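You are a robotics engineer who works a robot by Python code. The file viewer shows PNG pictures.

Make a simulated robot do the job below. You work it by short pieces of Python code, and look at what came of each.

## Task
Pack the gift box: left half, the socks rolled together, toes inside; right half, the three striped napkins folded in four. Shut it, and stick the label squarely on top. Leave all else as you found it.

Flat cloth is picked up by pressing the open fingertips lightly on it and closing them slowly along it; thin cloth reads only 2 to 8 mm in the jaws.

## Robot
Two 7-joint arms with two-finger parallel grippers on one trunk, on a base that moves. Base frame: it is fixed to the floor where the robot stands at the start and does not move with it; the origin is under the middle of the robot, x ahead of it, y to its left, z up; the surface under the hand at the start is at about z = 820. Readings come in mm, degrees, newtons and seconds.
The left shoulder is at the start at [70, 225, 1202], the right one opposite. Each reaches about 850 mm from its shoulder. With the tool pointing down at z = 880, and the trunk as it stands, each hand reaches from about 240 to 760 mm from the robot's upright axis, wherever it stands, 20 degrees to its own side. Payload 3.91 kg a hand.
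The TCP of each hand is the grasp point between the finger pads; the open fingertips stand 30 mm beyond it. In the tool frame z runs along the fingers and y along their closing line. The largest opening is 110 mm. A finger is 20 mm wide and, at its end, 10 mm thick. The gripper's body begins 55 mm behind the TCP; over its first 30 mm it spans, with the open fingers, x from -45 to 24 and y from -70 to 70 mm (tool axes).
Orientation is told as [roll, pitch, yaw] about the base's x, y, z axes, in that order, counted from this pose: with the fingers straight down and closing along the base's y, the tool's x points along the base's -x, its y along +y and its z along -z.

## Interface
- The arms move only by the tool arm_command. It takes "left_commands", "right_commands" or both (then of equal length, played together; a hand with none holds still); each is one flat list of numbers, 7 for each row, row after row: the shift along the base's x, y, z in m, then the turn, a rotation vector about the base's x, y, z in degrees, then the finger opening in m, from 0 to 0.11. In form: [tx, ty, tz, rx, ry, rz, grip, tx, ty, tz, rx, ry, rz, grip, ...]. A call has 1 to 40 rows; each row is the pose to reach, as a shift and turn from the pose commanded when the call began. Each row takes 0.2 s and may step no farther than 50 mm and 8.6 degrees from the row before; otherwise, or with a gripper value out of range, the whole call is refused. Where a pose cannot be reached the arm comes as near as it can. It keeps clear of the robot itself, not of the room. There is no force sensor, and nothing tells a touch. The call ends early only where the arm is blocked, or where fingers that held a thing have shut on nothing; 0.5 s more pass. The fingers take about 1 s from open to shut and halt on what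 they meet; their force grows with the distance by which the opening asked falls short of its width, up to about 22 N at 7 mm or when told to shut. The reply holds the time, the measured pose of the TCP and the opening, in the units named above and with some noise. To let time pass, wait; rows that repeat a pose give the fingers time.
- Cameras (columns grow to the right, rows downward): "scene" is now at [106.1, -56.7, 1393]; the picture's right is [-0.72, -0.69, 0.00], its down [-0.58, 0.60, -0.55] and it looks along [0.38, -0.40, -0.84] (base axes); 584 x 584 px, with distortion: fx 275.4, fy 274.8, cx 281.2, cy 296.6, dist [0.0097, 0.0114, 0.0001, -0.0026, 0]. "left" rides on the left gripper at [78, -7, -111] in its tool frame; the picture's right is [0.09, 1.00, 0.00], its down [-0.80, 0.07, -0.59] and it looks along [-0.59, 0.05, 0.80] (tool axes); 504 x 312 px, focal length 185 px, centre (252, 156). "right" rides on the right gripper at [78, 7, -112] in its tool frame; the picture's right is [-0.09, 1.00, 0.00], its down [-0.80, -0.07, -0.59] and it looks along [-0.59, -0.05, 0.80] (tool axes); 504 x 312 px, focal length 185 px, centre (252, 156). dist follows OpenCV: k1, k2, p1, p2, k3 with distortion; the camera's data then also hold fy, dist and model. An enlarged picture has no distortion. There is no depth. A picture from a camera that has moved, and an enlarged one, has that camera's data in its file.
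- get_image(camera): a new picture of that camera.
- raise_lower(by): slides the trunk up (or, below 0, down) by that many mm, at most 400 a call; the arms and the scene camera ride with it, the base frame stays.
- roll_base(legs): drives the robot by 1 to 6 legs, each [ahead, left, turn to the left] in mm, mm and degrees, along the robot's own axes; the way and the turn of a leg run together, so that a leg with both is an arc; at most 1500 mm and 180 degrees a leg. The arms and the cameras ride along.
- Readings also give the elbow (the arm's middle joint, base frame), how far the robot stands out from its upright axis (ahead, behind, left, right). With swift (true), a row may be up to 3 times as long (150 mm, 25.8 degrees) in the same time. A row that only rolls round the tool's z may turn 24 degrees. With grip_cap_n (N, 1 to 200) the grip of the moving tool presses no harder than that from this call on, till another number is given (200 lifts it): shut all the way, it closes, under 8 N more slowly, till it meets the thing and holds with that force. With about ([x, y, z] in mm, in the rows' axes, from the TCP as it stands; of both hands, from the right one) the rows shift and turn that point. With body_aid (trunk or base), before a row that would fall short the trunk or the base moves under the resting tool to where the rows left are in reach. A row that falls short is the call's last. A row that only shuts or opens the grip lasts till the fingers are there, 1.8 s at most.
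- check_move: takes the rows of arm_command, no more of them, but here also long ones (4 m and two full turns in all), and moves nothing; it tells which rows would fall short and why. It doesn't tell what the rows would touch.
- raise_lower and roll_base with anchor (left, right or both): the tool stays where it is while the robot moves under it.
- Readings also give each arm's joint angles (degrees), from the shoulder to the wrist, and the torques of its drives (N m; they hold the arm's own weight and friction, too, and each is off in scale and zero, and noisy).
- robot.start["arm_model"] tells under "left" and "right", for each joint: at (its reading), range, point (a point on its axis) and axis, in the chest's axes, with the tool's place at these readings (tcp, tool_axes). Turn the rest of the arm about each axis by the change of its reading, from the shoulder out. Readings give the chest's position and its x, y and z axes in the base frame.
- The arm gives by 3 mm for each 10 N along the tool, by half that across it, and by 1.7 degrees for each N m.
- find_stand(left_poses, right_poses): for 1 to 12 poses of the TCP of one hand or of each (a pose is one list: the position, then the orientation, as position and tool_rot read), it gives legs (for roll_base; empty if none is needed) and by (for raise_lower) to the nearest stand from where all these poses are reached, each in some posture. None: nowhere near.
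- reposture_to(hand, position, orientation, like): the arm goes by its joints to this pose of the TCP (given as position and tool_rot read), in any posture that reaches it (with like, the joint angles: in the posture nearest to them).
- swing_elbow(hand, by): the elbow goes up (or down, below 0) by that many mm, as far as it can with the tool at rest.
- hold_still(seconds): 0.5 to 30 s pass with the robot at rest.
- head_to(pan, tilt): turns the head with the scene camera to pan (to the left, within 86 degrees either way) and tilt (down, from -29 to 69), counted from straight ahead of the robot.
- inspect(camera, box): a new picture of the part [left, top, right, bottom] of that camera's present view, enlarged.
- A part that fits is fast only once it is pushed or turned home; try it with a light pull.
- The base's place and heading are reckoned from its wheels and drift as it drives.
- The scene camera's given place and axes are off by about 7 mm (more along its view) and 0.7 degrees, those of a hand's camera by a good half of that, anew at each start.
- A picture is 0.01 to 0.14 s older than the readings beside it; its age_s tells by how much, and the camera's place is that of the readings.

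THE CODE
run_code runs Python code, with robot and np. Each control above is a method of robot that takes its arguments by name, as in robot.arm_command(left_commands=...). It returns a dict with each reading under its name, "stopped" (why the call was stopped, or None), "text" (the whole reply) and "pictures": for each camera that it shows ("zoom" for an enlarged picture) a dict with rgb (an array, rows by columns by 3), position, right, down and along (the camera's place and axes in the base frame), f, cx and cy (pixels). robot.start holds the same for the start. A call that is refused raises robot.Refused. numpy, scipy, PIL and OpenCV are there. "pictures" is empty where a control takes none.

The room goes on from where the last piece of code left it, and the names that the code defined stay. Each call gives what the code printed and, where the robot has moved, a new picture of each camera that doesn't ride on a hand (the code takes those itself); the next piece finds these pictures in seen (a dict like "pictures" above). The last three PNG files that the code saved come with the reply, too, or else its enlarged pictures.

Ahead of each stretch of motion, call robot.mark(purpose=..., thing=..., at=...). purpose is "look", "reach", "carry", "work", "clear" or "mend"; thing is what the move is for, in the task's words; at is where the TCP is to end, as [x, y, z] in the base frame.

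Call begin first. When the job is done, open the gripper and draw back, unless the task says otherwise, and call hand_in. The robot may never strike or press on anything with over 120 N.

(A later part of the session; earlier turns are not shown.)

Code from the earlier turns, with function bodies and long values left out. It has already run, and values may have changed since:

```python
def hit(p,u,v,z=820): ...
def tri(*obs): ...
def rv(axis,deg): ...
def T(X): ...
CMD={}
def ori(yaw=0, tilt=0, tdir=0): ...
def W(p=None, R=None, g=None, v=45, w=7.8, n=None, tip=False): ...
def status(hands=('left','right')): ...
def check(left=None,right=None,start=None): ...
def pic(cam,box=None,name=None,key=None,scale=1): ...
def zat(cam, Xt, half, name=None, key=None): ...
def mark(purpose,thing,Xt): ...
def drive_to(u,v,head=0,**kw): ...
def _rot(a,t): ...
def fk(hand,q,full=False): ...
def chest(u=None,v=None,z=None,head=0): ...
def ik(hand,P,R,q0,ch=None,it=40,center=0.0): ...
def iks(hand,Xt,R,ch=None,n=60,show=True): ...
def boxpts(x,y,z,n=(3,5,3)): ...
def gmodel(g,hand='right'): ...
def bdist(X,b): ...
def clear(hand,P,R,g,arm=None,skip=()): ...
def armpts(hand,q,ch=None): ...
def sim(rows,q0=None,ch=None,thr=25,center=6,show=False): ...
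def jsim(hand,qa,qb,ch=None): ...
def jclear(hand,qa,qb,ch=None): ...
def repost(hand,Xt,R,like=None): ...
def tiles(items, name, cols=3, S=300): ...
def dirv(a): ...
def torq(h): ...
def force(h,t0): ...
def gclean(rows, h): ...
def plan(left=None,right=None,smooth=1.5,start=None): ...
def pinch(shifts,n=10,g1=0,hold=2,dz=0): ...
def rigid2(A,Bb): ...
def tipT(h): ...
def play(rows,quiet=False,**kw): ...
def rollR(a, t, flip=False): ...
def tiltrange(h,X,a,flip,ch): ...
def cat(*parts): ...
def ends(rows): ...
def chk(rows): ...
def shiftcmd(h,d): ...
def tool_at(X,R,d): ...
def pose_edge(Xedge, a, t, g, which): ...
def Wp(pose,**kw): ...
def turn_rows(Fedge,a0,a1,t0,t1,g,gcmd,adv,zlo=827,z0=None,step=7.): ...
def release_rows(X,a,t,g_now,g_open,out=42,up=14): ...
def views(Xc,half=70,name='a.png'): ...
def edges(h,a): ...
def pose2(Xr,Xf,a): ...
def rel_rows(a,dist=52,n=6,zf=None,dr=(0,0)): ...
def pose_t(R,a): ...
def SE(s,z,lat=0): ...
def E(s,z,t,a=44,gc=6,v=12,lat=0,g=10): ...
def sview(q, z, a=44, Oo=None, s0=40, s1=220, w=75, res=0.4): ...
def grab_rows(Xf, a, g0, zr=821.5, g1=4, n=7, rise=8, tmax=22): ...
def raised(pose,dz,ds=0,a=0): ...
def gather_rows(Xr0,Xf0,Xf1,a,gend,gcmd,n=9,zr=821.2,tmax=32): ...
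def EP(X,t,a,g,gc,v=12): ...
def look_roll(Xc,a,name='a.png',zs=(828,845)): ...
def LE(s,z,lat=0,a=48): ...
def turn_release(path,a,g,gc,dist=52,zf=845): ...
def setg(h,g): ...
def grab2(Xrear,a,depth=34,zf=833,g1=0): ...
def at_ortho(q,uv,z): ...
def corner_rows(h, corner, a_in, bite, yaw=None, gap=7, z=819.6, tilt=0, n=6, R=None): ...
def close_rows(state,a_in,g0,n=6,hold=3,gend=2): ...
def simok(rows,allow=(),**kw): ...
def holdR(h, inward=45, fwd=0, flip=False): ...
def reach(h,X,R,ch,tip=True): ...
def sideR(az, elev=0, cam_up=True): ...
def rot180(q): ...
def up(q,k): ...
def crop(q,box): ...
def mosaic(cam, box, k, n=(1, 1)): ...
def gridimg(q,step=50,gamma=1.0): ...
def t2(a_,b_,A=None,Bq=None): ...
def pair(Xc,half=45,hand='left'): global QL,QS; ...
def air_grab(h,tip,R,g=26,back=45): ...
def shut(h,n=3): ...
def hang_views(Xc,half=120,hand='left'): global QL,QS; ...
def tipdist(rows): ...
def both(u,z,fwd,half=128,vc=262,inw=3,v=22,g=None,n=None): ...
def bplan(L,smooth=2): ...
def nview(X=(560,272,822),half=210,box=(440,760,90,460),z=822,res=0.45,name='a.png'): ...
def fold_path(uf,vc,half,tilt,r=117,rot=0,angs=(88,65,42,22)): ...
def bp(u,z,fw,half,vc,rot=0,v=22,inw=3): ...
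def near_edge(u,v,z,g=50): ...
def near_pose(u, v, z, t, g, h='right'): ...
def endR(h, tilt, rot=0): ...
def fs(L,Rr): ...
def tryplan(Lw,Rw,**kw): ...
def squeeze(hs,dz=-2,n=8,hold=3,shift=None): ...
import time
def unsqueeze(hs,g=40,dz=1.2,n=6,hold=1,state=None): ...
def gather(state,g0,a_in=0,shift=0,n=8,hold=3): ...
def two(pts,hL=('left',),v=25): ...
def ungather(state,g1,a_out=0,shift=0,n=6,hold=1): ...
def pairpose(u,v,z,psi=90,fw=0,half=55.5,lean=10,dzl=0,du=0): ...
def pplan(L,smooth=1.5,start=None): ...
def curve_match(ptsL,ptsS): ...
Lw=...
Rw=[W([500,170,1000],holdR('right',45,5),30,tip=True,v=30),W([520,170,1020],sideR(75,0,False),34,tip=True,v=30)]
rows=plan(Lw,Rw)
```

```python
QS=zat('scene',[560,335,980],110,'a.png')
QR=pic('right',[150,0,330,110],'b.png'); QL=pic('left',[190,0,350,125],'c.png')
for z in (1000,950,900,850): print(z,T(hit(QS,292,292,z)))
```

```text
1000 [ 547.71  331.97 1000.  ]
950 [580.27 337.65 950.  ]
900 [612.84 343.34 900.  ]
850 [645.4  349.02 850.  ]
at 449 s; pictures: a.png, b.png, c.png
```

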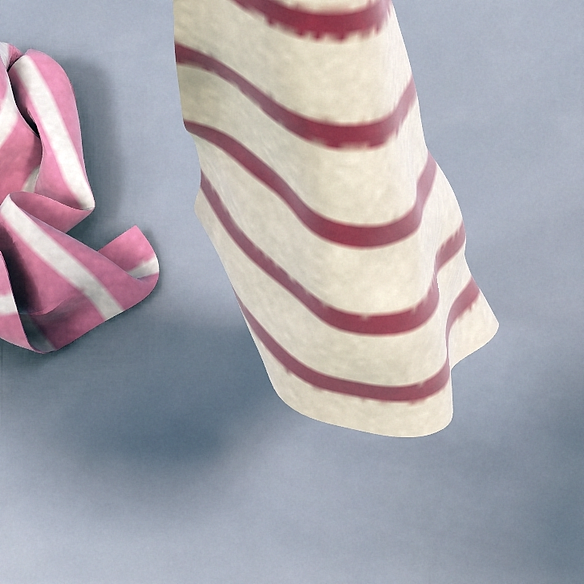

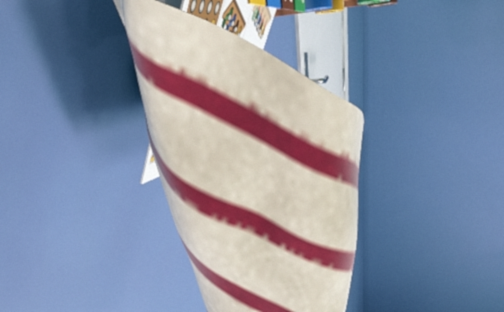

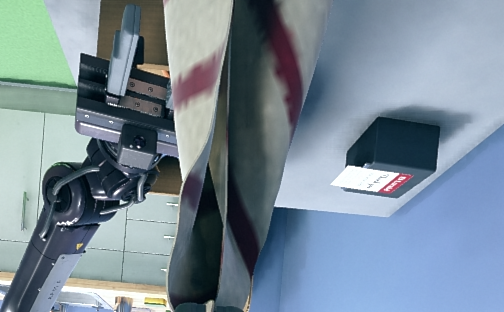

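```python
def Rz(a): return rv([0,0,1],a)
def tryp(Lw,Rw,thr=30):
    rows=plan(Lw,Rw)
    try: simok(rows,thr=thr); print('OK',len(list(rows.values())[0]))
    except Exception as e: print('FAIL',e)
    return rows
print('A')
rA=tryp([W([610,360,1240],Rz(45)@holdR('left',52,0),0,tip=True),W([660,370,1235],Rz(95)@holdR('left',50,0),0,tip=True)],None)
print('B')
rB=tryp([W([570,340,1230],ori(210,35,270),0,tip=True),W([580,340,1225],ori(150,30,290),0,tip=True),W([580,340,1225],ori(90,30,300),0,tip=True)],None)
```

```text
A
left rows 14 ikerr 18.1 qmin [107  34 -97 112 -82 -16  78] qmax [127  67 -81 127 -50  42 170] 
   near {}
14 left hand would fall short: row 14 (row 14: joint 5, 7 at its end (1 is at the shoulder); short by 2.0 mm and 4.0 degrees; another posture of the arm reaches the last pose; with body_aid the robot looks for a place from which the rows are in reach)
FAIL reach
B
left rows 26 ikerr 0.0 qmin [ 109   46 -105  104  -63   29 -101] qmax [134  62 -86 113 -52  46  73] 
   near {}
OK 26
at 449 s; pictures: scene
```

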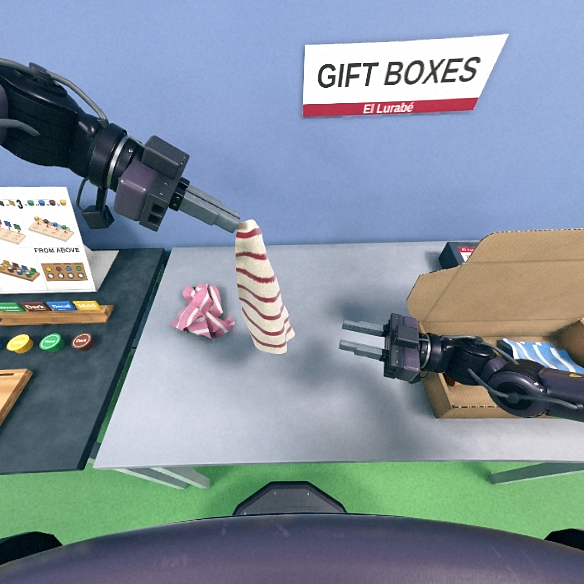

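```python
rB=tryp([W([565,340,1232],ori(210,35,270),0,tip=True),W([570,340,1225],ori(150,22,290),0,tip=True),W([570,340,1225],ori(85,16,300),0,tip=True)],None)
mark('work','cream striped napkin',[566,347,1254])
play(rB)
time.sleep(1.5)
QS=zat('scene',[570,340,1040],190,'a.png')
QR=pic('right',None,'b.png',scale=2); QL=pic('left',None,'c.png',scale=2)
```

```text
left rows 27 ikerr 0.0 qmin [ 109   33 -112  104  -68   39 -107] qmax [142  62 -86 110 -52  46  73] 
   near {}
OK 27
t 455.8 rows 27
left T [ 566.2  348.1 1253.6] tip [ 570.3  341.  1224.7] err [ 0.3  1.  -0.2] aerr 0.3 open 1.6 q [ 148   32 -119  107  -61   43 -104] elb [ 324  639 1496]
at 456 s; pictures: scene, a.png, b.png, c.png
```

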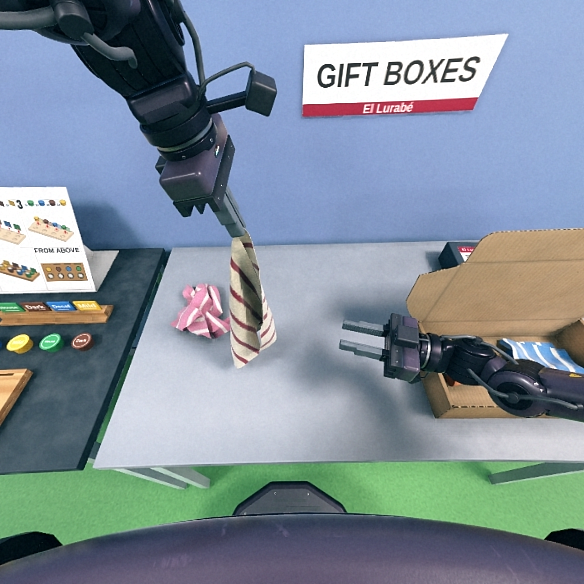

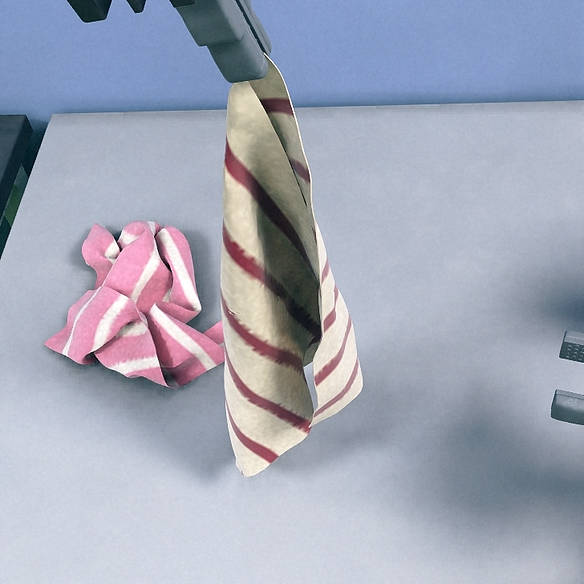

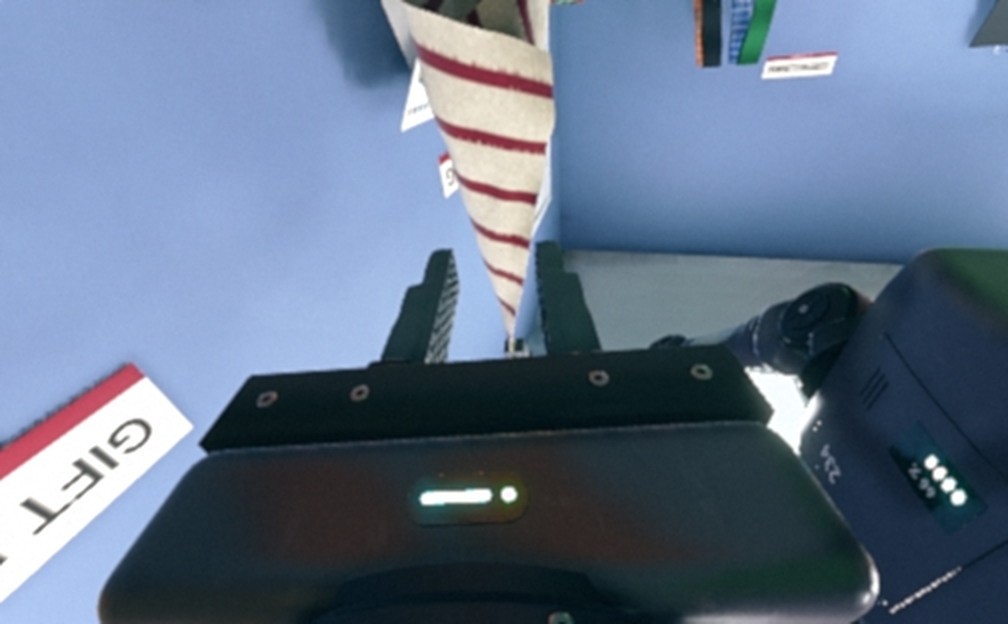

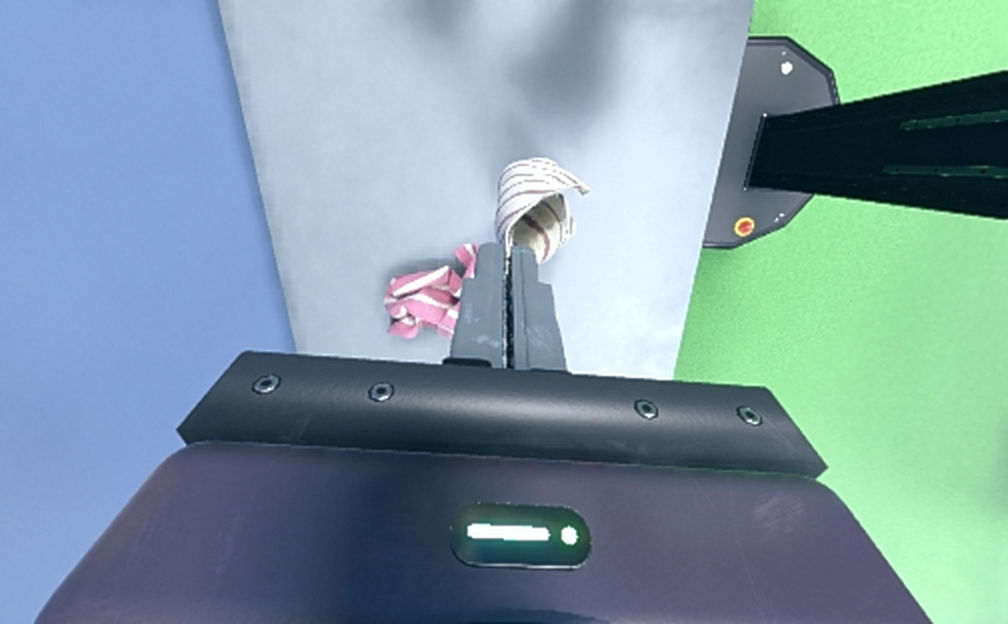

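```python
R0L=CMD['left'][1]
Lw=[W([585,335,1235],Rz(32)@R0L,0,tip=True,w=5),W([600,330,1245],Rz(65)@R0L,0,tip=True,w=5)]
Rw=[W([505,185,1005],sideR(55,0,False),34,tip=True,v=10,w=3)]
rows=tryp(Lw,Rw)
```

```text
left rows 15 ikerr 0.0 qmin [ 143   16 -117   97  -73   35 -104] qmax [ 148   32 -111  106  -64   41  -44] 
   near {}
right rows 15 ikerr 0.0 qmin [  33   76 -118  114   24   19   47] qmax [ 68  77 -94 125  36  39  59] 
   near {}
OK 15
at 456 s; pictures: scene
```

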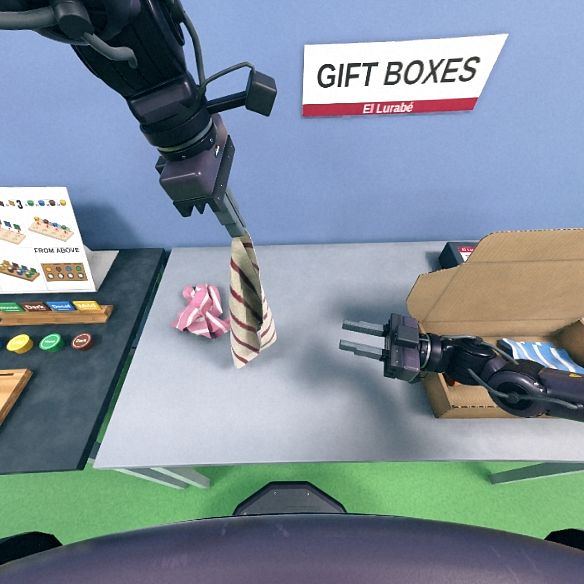

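```python
print(T(tri((QL,295,95),(QS,313,420))[0]) if False else t2((295,95),(313,420),QL,QS), t2((295,95),(276,26),QL,QR))
Rw=[W([500,180,990],sideR(55,0,False),34,tip=True,v=10,w=3)]
rows=tryp(Lw,Rw)
mark('reach','cream striped napkin',[483,155,990])
play(rows)
time.sleep(1.5)
QS=zat('scene',[585,310,1020],130,'a.png')
QR=pic('right',None,'b.png',scale=2); QL=pic('left',[190,40,330,150],'c.png')
```

```text
(array([517.6, 327.6, 965.7]), [1.2, 1.2]) (array([518.1, 327.2, 951.7]), [1.5, 1.5])
left rows 15 ikerr 0.0 qmin [ 143   16 -117   97  -73   35 -104] qmax [ 148   32 -111  106  -64   41  -44] 
   near {}
right rows 15 ikerr 0.0 qmin [  31   75 -118  114   25   21   46] qmax [ 68  77 -94 123  37  39  59] 
   near {}
OK 15
t 459.9 rows 15
left T [ 592.2  330.2 1273.4] tip [ 600.3  331.  1244.5] err [ 0.4  0.9 -0.4] aerr 0.2 open 1.6 q [ 148   17 -117   98  -73   38  -44] elb [ 337  563 1522]
right T [483.2 155.9 989.9] tip [500.4 180.4 989.9] err [ 0.4  0.4 -0.1] aerr 0.3 open 34.4 q [  58   73 -126  122   44   19   50] elb [ 262 -237 1213]
at 461 s; pictures: scene, a.png, b.png, c.png
```

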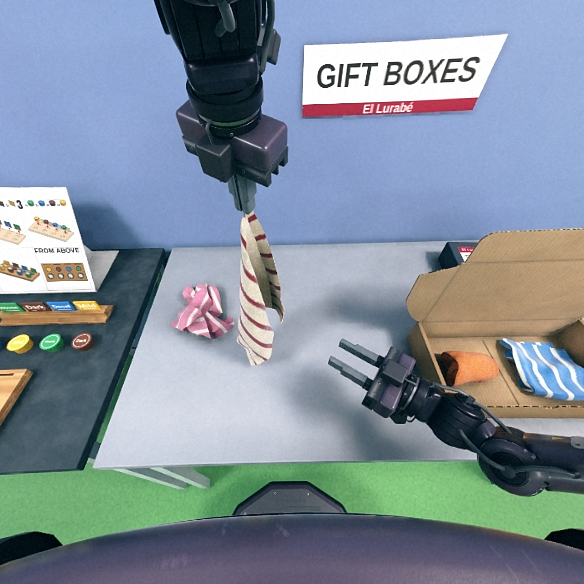

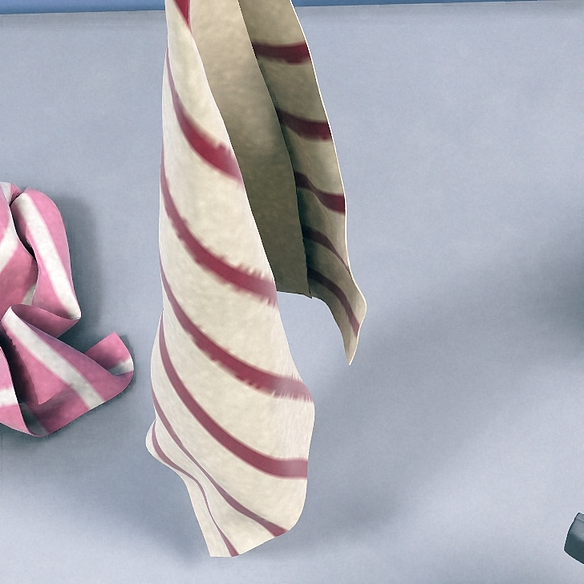

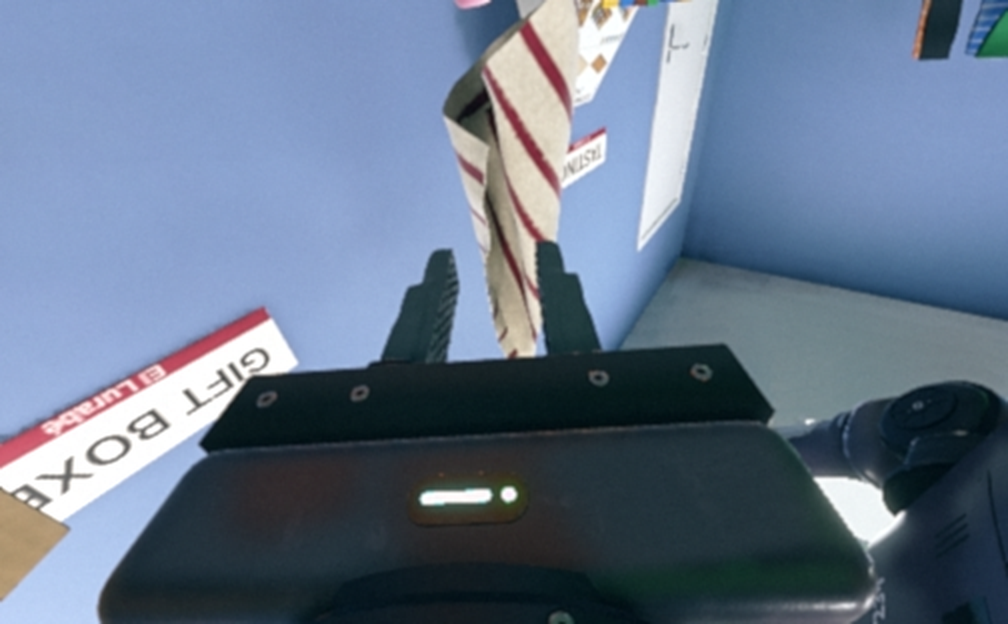

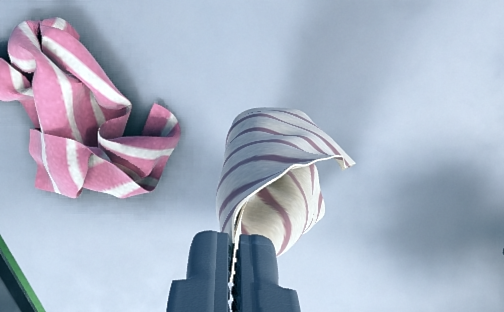

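```python
print(t2((355,164),(351,365),QL,QS), t2((244,73),(351,365),QR,QS))
QS=zat('scene',[580,280,990],50,'a.png'); QR=pic('right',[205,35,275,115],'b.png'); QL=pic('left',[250,60,305,105],'c.png')
```

```text
(array([581.6, 279.4, 966.1]), [4.8, 4.8]) (array([578.6, 283.6, 970.8]), [0.7, 0.7])
at 461 s; pictures: a.png, b.png, c.png
```

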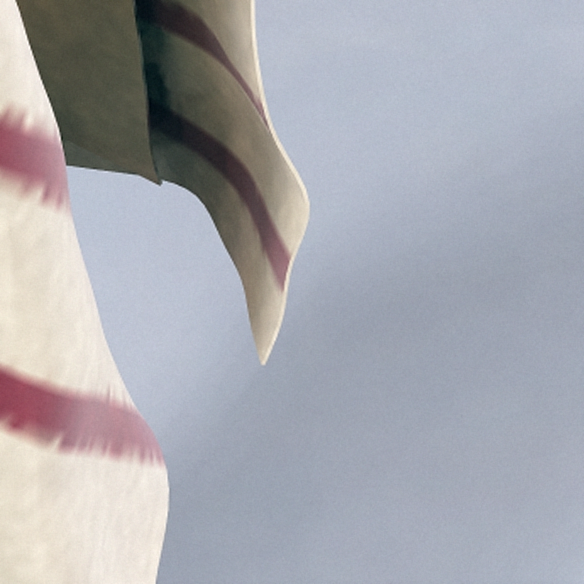

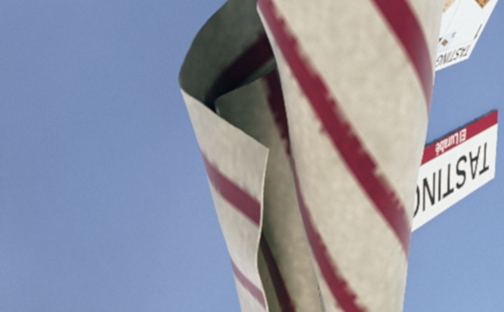

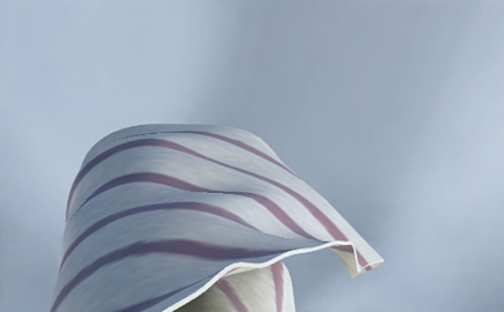

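```python
def cm(ptsA,A,ptsB,Bq):
    S=np.array(ptsB,float); SS=np.vstack([np.linspace(S[i],S[i+1],25) for i in range(len(S)-1)])
    out=[]
    for a in ptsA:
        best=min((t2(a,tuple(b),A,Bq) for b in SS),key=lambda r:r[1][0]+r[1][1]); out.append(best[0]); print(a,best)
    return out
print('corner',t2((268,149),(264,365),QR,QS), t2((384,262),(264,365),QL,QS))
print('edge'); cm([(263,185),(261,215),(258,260),(266,305)],QR,[(264,365),(278,330),(286,290),(293,255),(308,210),(300,180),(270,130),(257,70),(252,0)],QS)
print('hem'); cm([(245,133),(220,117),(195,99),(181,88)],QR,[(264,365),(252,325),(243,275),(225,240),(200,200),(165,180)],QS);
```

```text
corner (array([578.6, 284. , 971.1]), [0.8, 0.8]) (array([581.4, 279.4, 966.4]), [5.2, 5.2])
edge
(263, 185) (array([581.4, 281.2, 983.2]), [0.0, 0.0])
(261, 215) (array([582.8, 279.6, 993.7]), [0.0, 0.0])
(258, 260) (array([ 584.9,  277. , 1010.2]), [0.0, 0.0])
(266, 305) (array([ 589.6,  283.8, 1032.3]), [0.0, 0.0])
hem
(245, 133) (array([591.9, 287.2, 967.5]), [0.0, 0.0])
(220, 117) (array([604.4, 289. , 962.9]), [0.0, 0.0])
(195, 99) (array([621.6, 295.6, 958.4]), [0.0, 0.0])
(181, 88) (array([627.4, 296.2, 954.3]), [0.9, 0.9])
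at 461 s; pictures: none, as the robot has not moved
```

```python
Rg=sideR(44,0,False); tipg=np.array([597,291,983.])
d=np.array(dirv(44))
Rw=[W(tipg-45*d,Rg,30,tip=True,v=28),W(tipg,tip=True,v=13)]
rows=tryp(None,Rw)
mark('reach','cream striped napkin',tipg-30*d)
play(rows)
QS=zat('scene',[585,285,985],60,'a.png'); QR=pic('right',[170,60,340,190],'b.png'); QL=pic('left',[230,40,330,125],'c.png')
```

```text
right rows 9 ikerr 0.0 qmin [  39   47 -119  110   39   -4   44] qmax [ 53  72 -95 122  45  17  49] 
   near {}
OK 9
t 462.9 rows 9
right T [575.3 271.5 983.2] tip [596.9 292.3 983.1] err [-0.1  1.3  0.2] aerr 0.2 open 30.4 q [  52   45 -112  110   49   -9   49] elb [ 353 -154 1135]
at 463 s; pictures: scene, a.png, b.png, c.png
```

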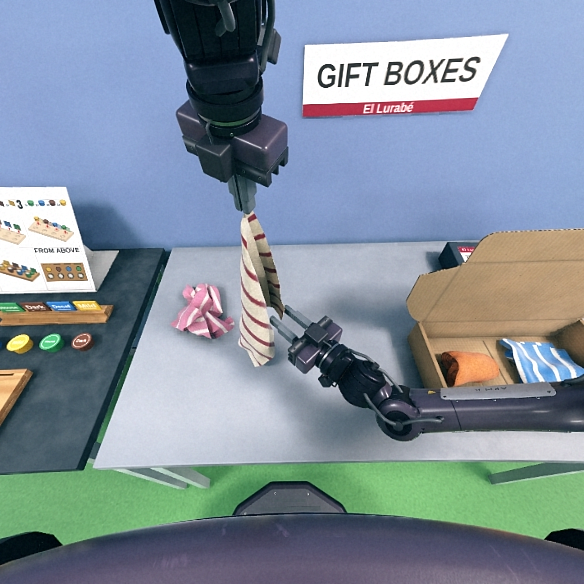

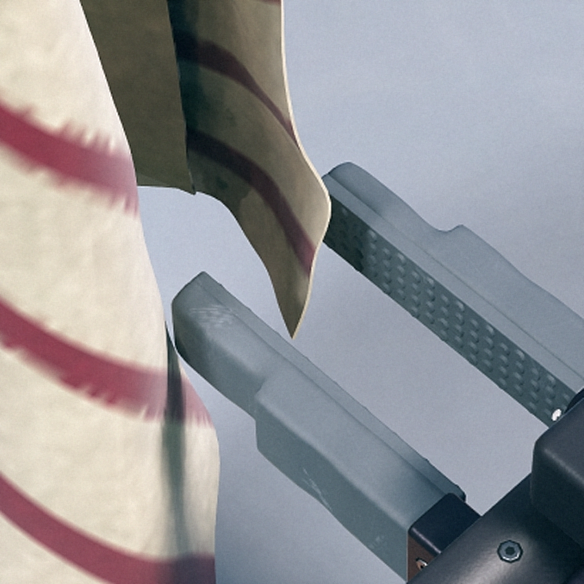

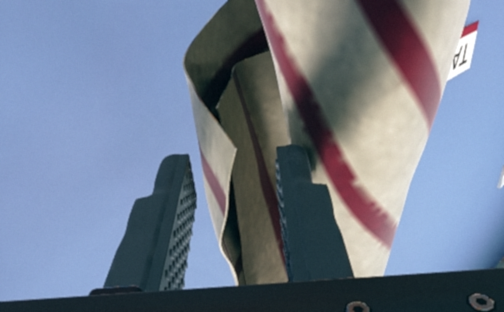

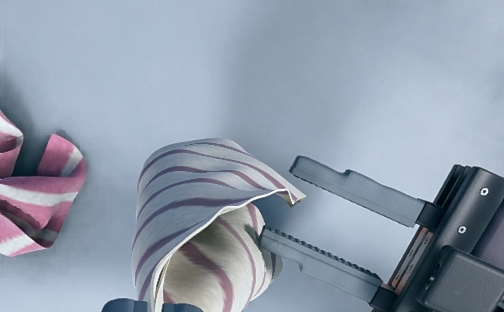

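```python
Rw=[W(tipg+4*d+np.array([1,-1.5,0]),None,20,tip=True,n=1),W(None,None,0,n=4),W(None,None,0,n=1)]
rows=plan(None,Rw,smooth=0.3)
mark('reach','cream striped napkin',tipg-26*d)
play(rows,grip_cap_n=22); setg('right',0)
QS=zat('scene',[585,285,985],60,'a.png'); QR=pic('right',[170,60,340,190],'b.png')
```

```text
t 465.5 rows 7
right T [579.4 272.4 982.8] tip [601.  293.2 982.7] err [ 0.1  1.  -0.2] aerr 0.3 open 1.9 q [  54   44 -113  109   49   -9   50] elb [ 357 -152 1137]
at 466 s; pictures: scene, a.png, b.png
```

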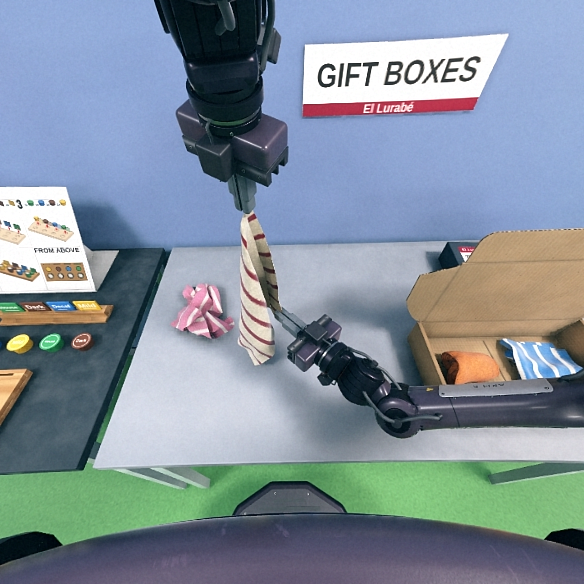

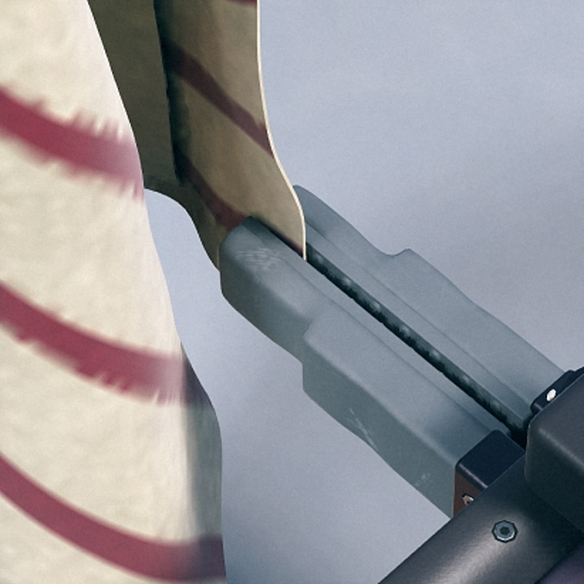

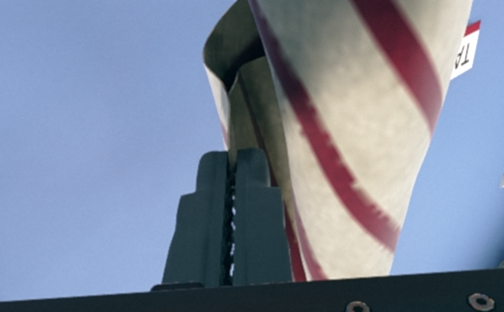

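```python
def spread_rows(RLend,RRend,cend=(520,270,1140),dist=262,N=4,n=4):
    a0,b0=tipT('left'),tipT('right'); c0=(a0+b0)/2; d0=a0-b0; D0=np.linalg.norm(d0); d0=d0/D0; d1=np.array([0,1.,0])
    ang=np.arccos(d0@d1)
    from scipy.spatial.transform import Rotation as Ro, Slerp
    sL=Slerp([0,1],Ro.from_matrix([CMD['left'][1],RLend])); sR=Slerp([0,1],Ro.from_matrix([CMD['right'][1],RRend]))
    Lw=[];Rw=[]
    for i in range(1,N+1):
        f=i/N; dd=(np.sin((1-f)*ang)*d0+np.sin(f*ang)*d1)/np.sin(ang); D=min(D0,dist)*(1-f)+dist*f-6*np.sin(np.pi*f)
        c=c0+(np.array(cend)-c0)*f+np.array([0,0,12*np.sin(np.pi*f)])
        Lw.append(W(c+dd*D/2,sL(f).as_matrix(),0,tip=True,n=n)); Rw.append(W(c-dd*D/2,sR(f).as_matrix(),0,tip=True,n=n))
    return Lw,Rw
Lw,Rw=spread_rows(ori(165,15,0),holdR('right',3,15))
rows=tryp(Lw,Rw); print(tipdist(rows))
```

```text
left rows 18 ikerr 0.0 qmin [ 142   16 -118   97  -74   22  -43] qmax [ 151   38 -115  128  -72   38  -18] 
   near {}
right rows 18 ikerr 0.0 qmin [  53   44 -110  111  -78  -18   49] qmax [136  74 -82 137  45  20  85] 
   near {}
OK 18
[263, 259, 257, 256, 256, 254, 253, 253, 254, 253, 253, 254, 256, 256, 255, 257, 260, 262]
at 466 s; pictures: scene
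```

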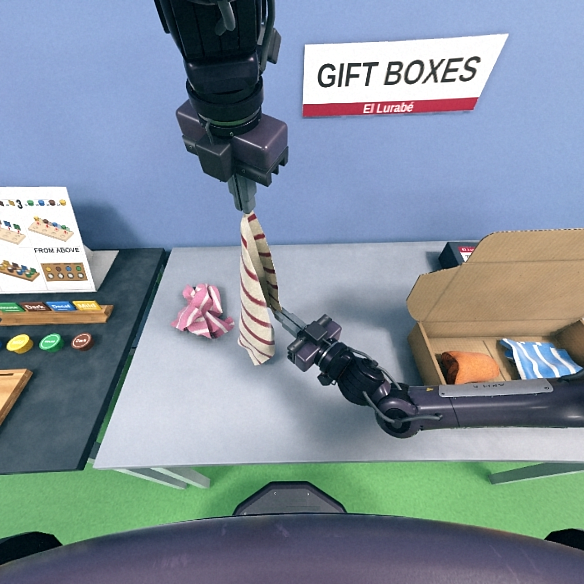

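```python
Lw,Rw=spread_rows(ori(165,15,0),holdR('right',3,15),n=5)
rows=tryp(Lw,Rw)
mark('work','cream striped napkin',[512,270,1169])
play(rows); time.sleep(1.0)
QS=zat('scene',[520,270,1020],200,'a.png'); QR=pic('right',None,'b.png',scale=2); QL=pic('left',None,'c.png',scale=2)
```

```text
left rows 22 ikerr 0.0 qmin [ 142   16 -118   97  -74   22  -43] qmax [ 151   38 -115  128  -72   38  -18] 
   near {}
right rows 22 ikerr 0.0 qmin [  53   44 -110  111  -77  -18   49] qmax [137  74 -80 137  45  20  85] 
   near {}
OK 22
t 470.4 rows 22
left T [ 512.1  402.6 1168.4] tip [ 519.8  402.6 1139.4] err [-0.1  1.6 -0.6] aerr 0.2 open 1.6 q [ 145   38 -117  129  -70   23  -18] elb [ 325  666 1475]
right T [ 512.   139.3 1169.3] tip [ 519.8  140.9 1140.4] err [-0.3  1.9  0.4] aerr 0.1 open 1.9 q [ 135   44 -107  129  -77   20   86] elb [ 345 -148 1438]
at 472 s; pictures: scene, a.png, b.png, c.png
```

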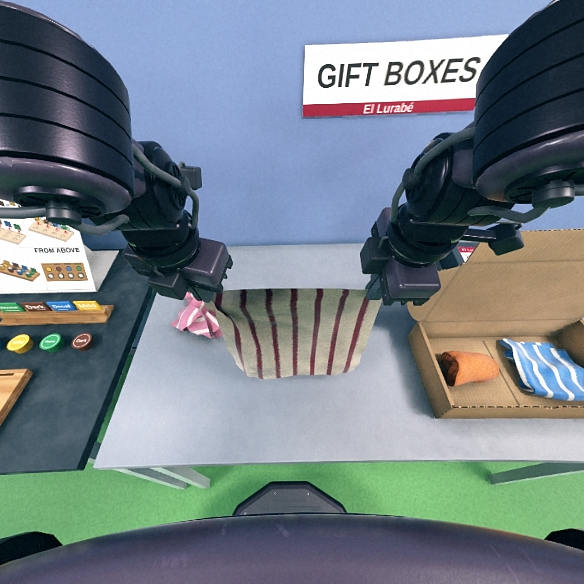

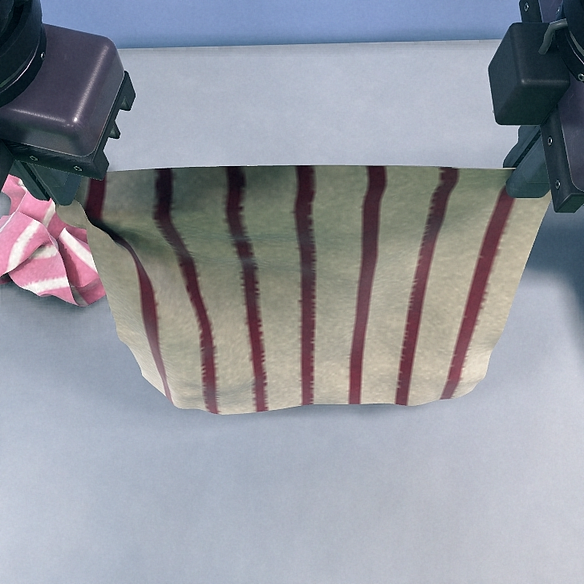

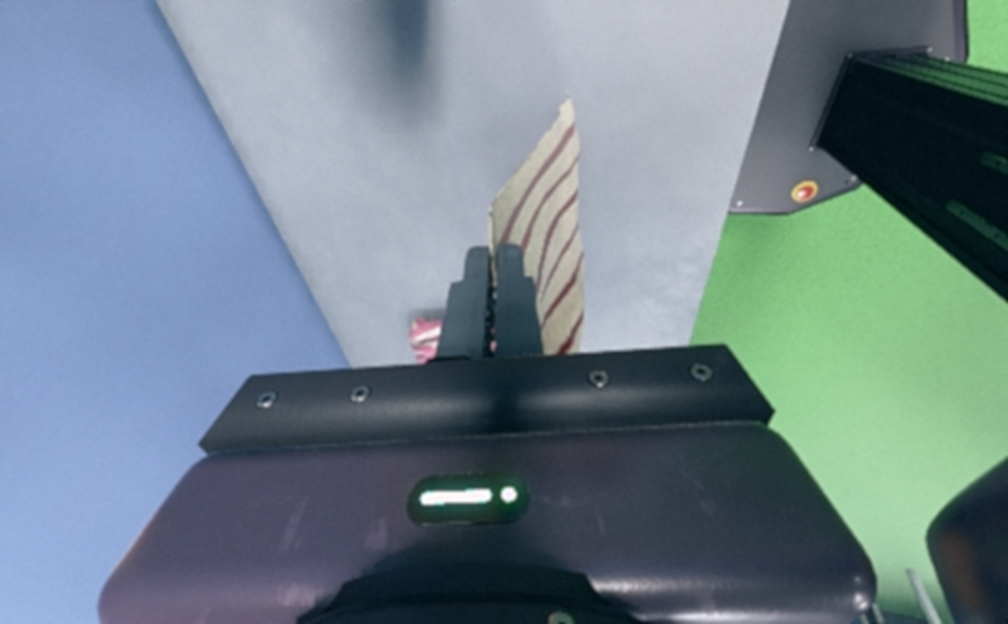

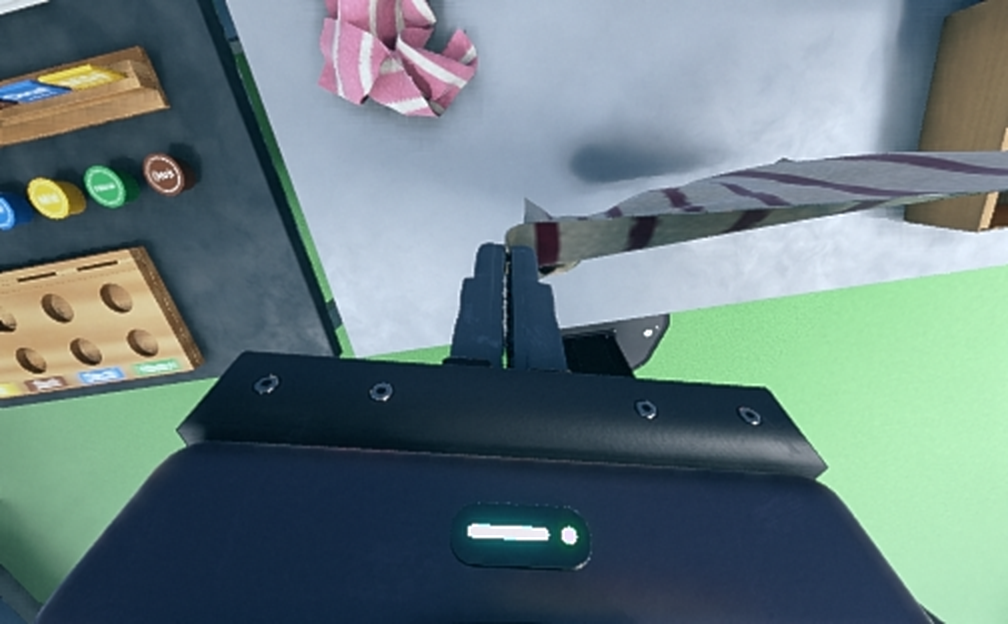

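```python
def lay_rows(L,yawL=165,half=131,vc=260,smooth=1.5,start=None):
    Lw=[];Rw=[]
    for d in L:
        u,z,fw,n=d[:4]; ex=d[4] if len(d)>4 else {}
        duL=ex.get('duL',0); duR=ex.get('duR',0); v=ex.get('vc',vc); hf=ex.get('half',half)
        Lw.append(W([u+duL,v+hf,z+ex.get('dzL',0)],ori(ex.get('yawL',yawL),fw,0),ex.get('g',0),tip=True,n=n)); Rw.append(W([u+duR,v-hf,z],holdR('right',3,fw),ex.get('g',0),tip=True,n=n))
    return plan(Lw,Rw,smooth,start)
rows=lay_rows([(492,1108,15,3),(505,1088,16,2),(558,1040,20,4),(630,982,22,4),(688,950,22,3)])
simok(rows)
mark('work','cream striped napkin',[677,260,978])
play(rows)
nview(box=(440,760,70,450),z=821,res=0.5,name='c.png'); QL=pic('left',None,'a.png',scale=2)
```

```text
left rows 18 ikerr 0.0 qmin [ 100   29 -119   94  -71  -13  -42] qmax [ 143   38 -113  134  -61   22  -11] 
   near {}
right rows 18 ikerr 0.0 qmin [  97   37 -117   96  -75  -13   57] qmax [ 138   47 -110  136  -60   20   88] 
   near {('cam', 'flaps'): (8, 17)}
t 476.3 rows 18
left T [676.6 392.3 977.6] tip [687.8 392.3 949.8] err [-0.2  1.3 -0.2] aerr 0.2 open 1.6 q [ 107   27 -123   96  -55   -8  -37] elb [ 441  615 1350]
right T [676.2 128.8 977.8] tip [687.4 130.5 950. ] err [-0.5  1.4  0. ] aerr 0.2 open 1.9 q [ 108   32 -124   99  -51   -7   64] elb [ 431 -102 1348]
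at 476 s; pictures: scene, c.png, a.png
```

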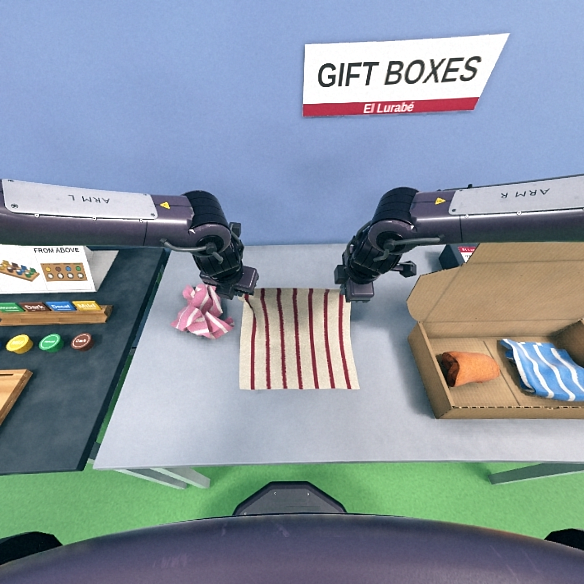

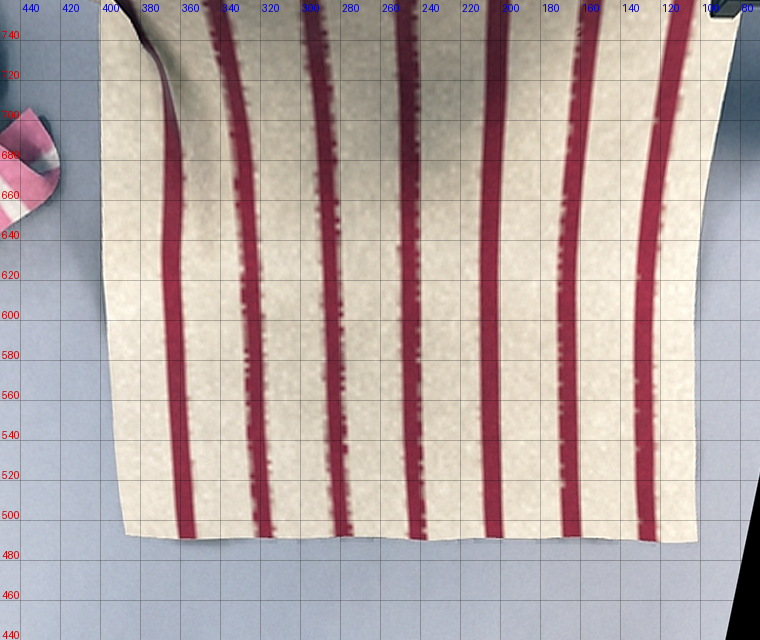

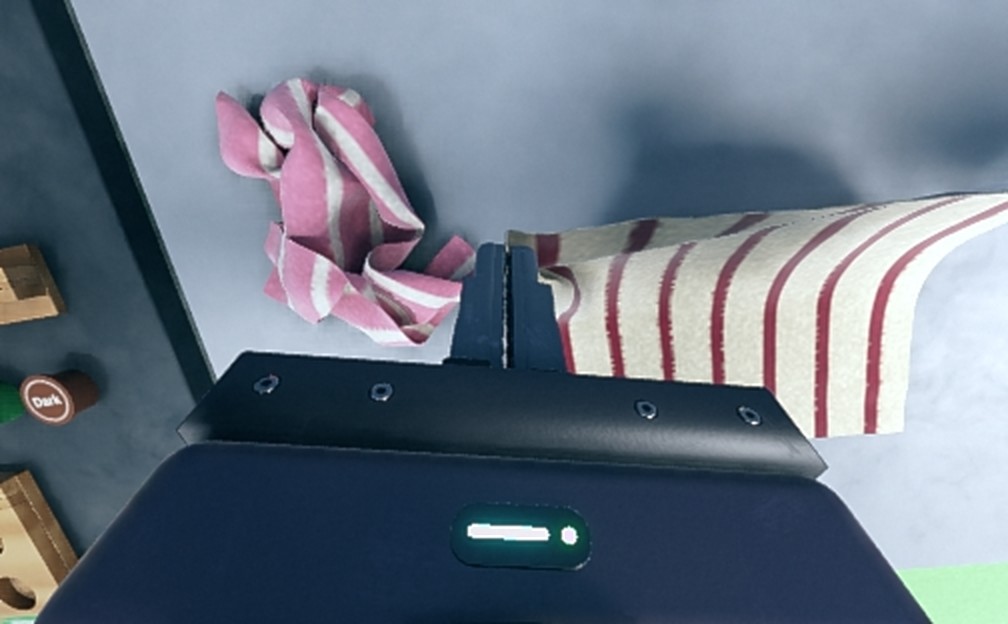

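```python
L=[(678,930,22,2,dict(yawL=155,vc=259)),(644,935,26,3,dict(yawL=132,vc=257,duL=-2)),(584,885,33,4,dict(yawL=100,vc=252,duL=-6)),(546,851,38,3,dict(yawL=78,vc=247,duL=-9)),(530,838,40,2,dict(yawL=70,vc=245.5,duL=-10))]
rows=lay_rows(L,smooth=1.2); simok(rows)
mark('work','cream striped napkin',[506,245,861])
play(rows)
nview(box=(440,700,70,430),z=823,res=0.45,name='c.png'); QL=pic('left',None,'a.png',scale=2); QR=pic('right',None,'b.png',scale=2)
```

```text
left rows 16 ikerr 0.0 qmin [  79   27 -125   95  -60  -67 -126] qmax [ 104   34 -115  120  -46  -10  -40] 
   near {('finger', 'table'): (12, 15)}
right rows 16 ikerr 0.0 qmin [  63   34 -120   98  -58  -60   11] qmax [ 104   59 -109  124    3   -9   62] 
   near {('finger', 'table'): (13, 15), ('cam', 'flaps'): (6, 3)}
t 480.7 rows 16
left T [500.5 378.  860.3] tip [519.7 378.  837.3] err [-0.3  1.5 -0.7] aerr 0.2 open 1.9 q [  86   24 -133  120  -50  -64 -112] elb [ 454  603 1248]
right T [510.9 113.9 861.5] tip [530.1 115.4 838.5] err [0.1 0.9 0.6] aerr 0.2 open 1.9 q [  79   52 -132  125   -4  -61   28] elb [ 369 -182 1226]
at 481 s; pictures: scene, c.png, a.png, b.png
```

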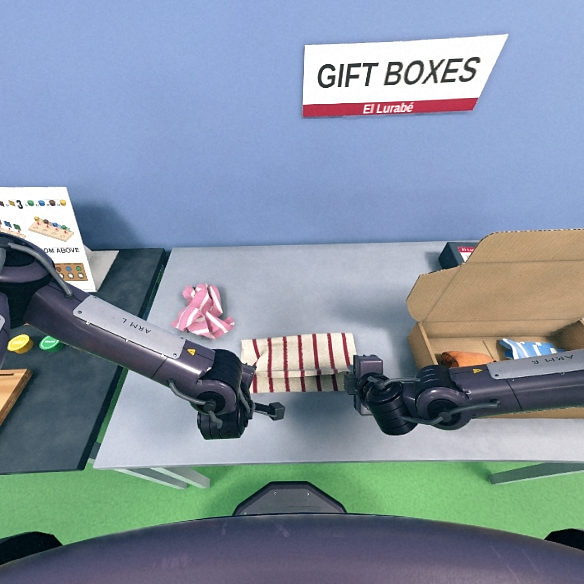

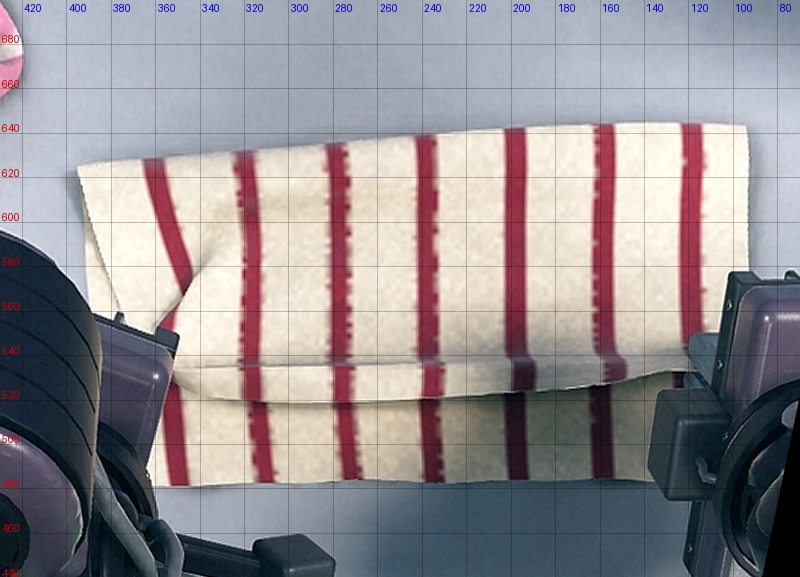

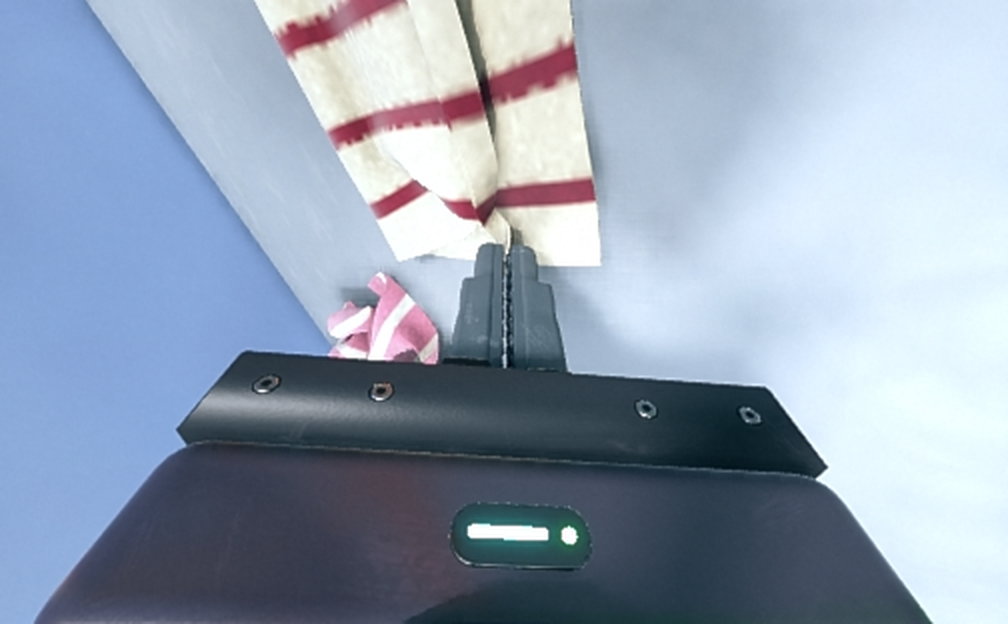

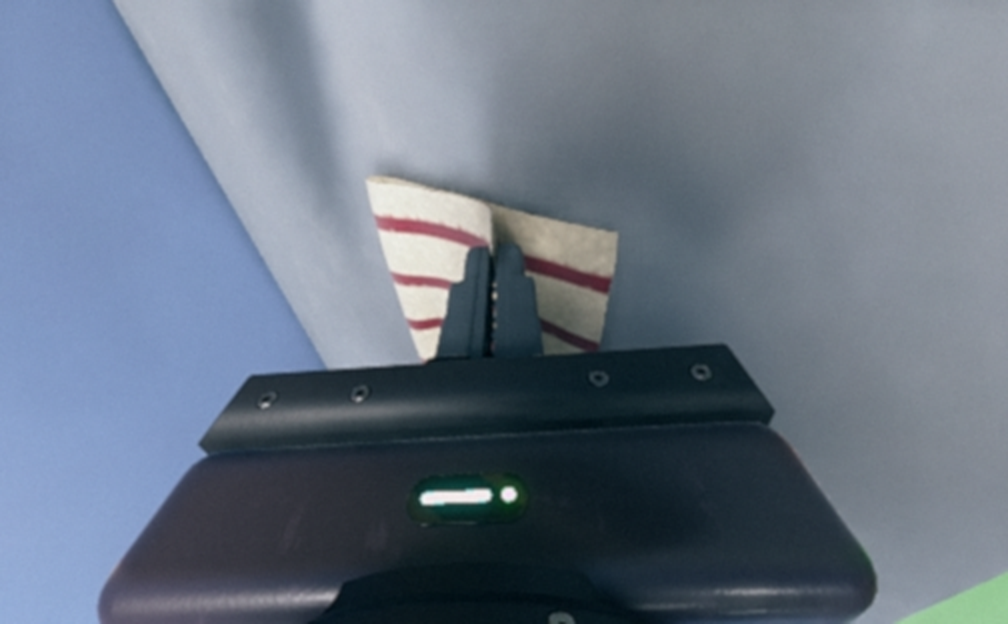

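```python
Lw=[W([521,377,834],None,0,tip=True,n=4)]
Rw=[W([509,113,836],None,0,tip=True,n=4)]
rows=plan(Lw,Rw,smooth=0.8); simok(rows)
mark('work','cream striped napkin',[496,245,858])
play(rows)
nview(box=(440,700,70,430),z=823,res=0.45,name='c.png'); QL=pic('left',[170,30,340,160],'a.png'); QR=pic('right',[170,60,340,180],'b.png')
```

```text
left rows 5 ikerr 0.0 qmin [  81   26 -131  119  -49  -66 -125] qmax [  85   30 -127  120  -45  -64 -116] 
   near {('finger', 'table'): (8, 4)}
right rows 5 ikerr 0.0 qmin [  59   54 -129  124    1  -61    2] qmax [  74   60 -119  126   14  -60   21] 
   near {('finger', 'table'): (11, 3)}
t 482.5 rows 5
left T [501.7 377.5 857.2] tip [521.  377.5 834.2] err [0.  0.5 0.2] aerr 0.2 open 1.9 q [  87   23 -134  120  -48  -63 -112] elb [ 454  601 1248]
right T [489.9 112.8 859. ] tip [509.1 114.3 836. ] err [0.2 1.4 0.1] aerr 0.2 open 1.9 q [  73   55 -132  127    9  -63   15] elb [ 353 -191 1211]
at 483 s; pictures: scene, c.png, a.png, b.png
```

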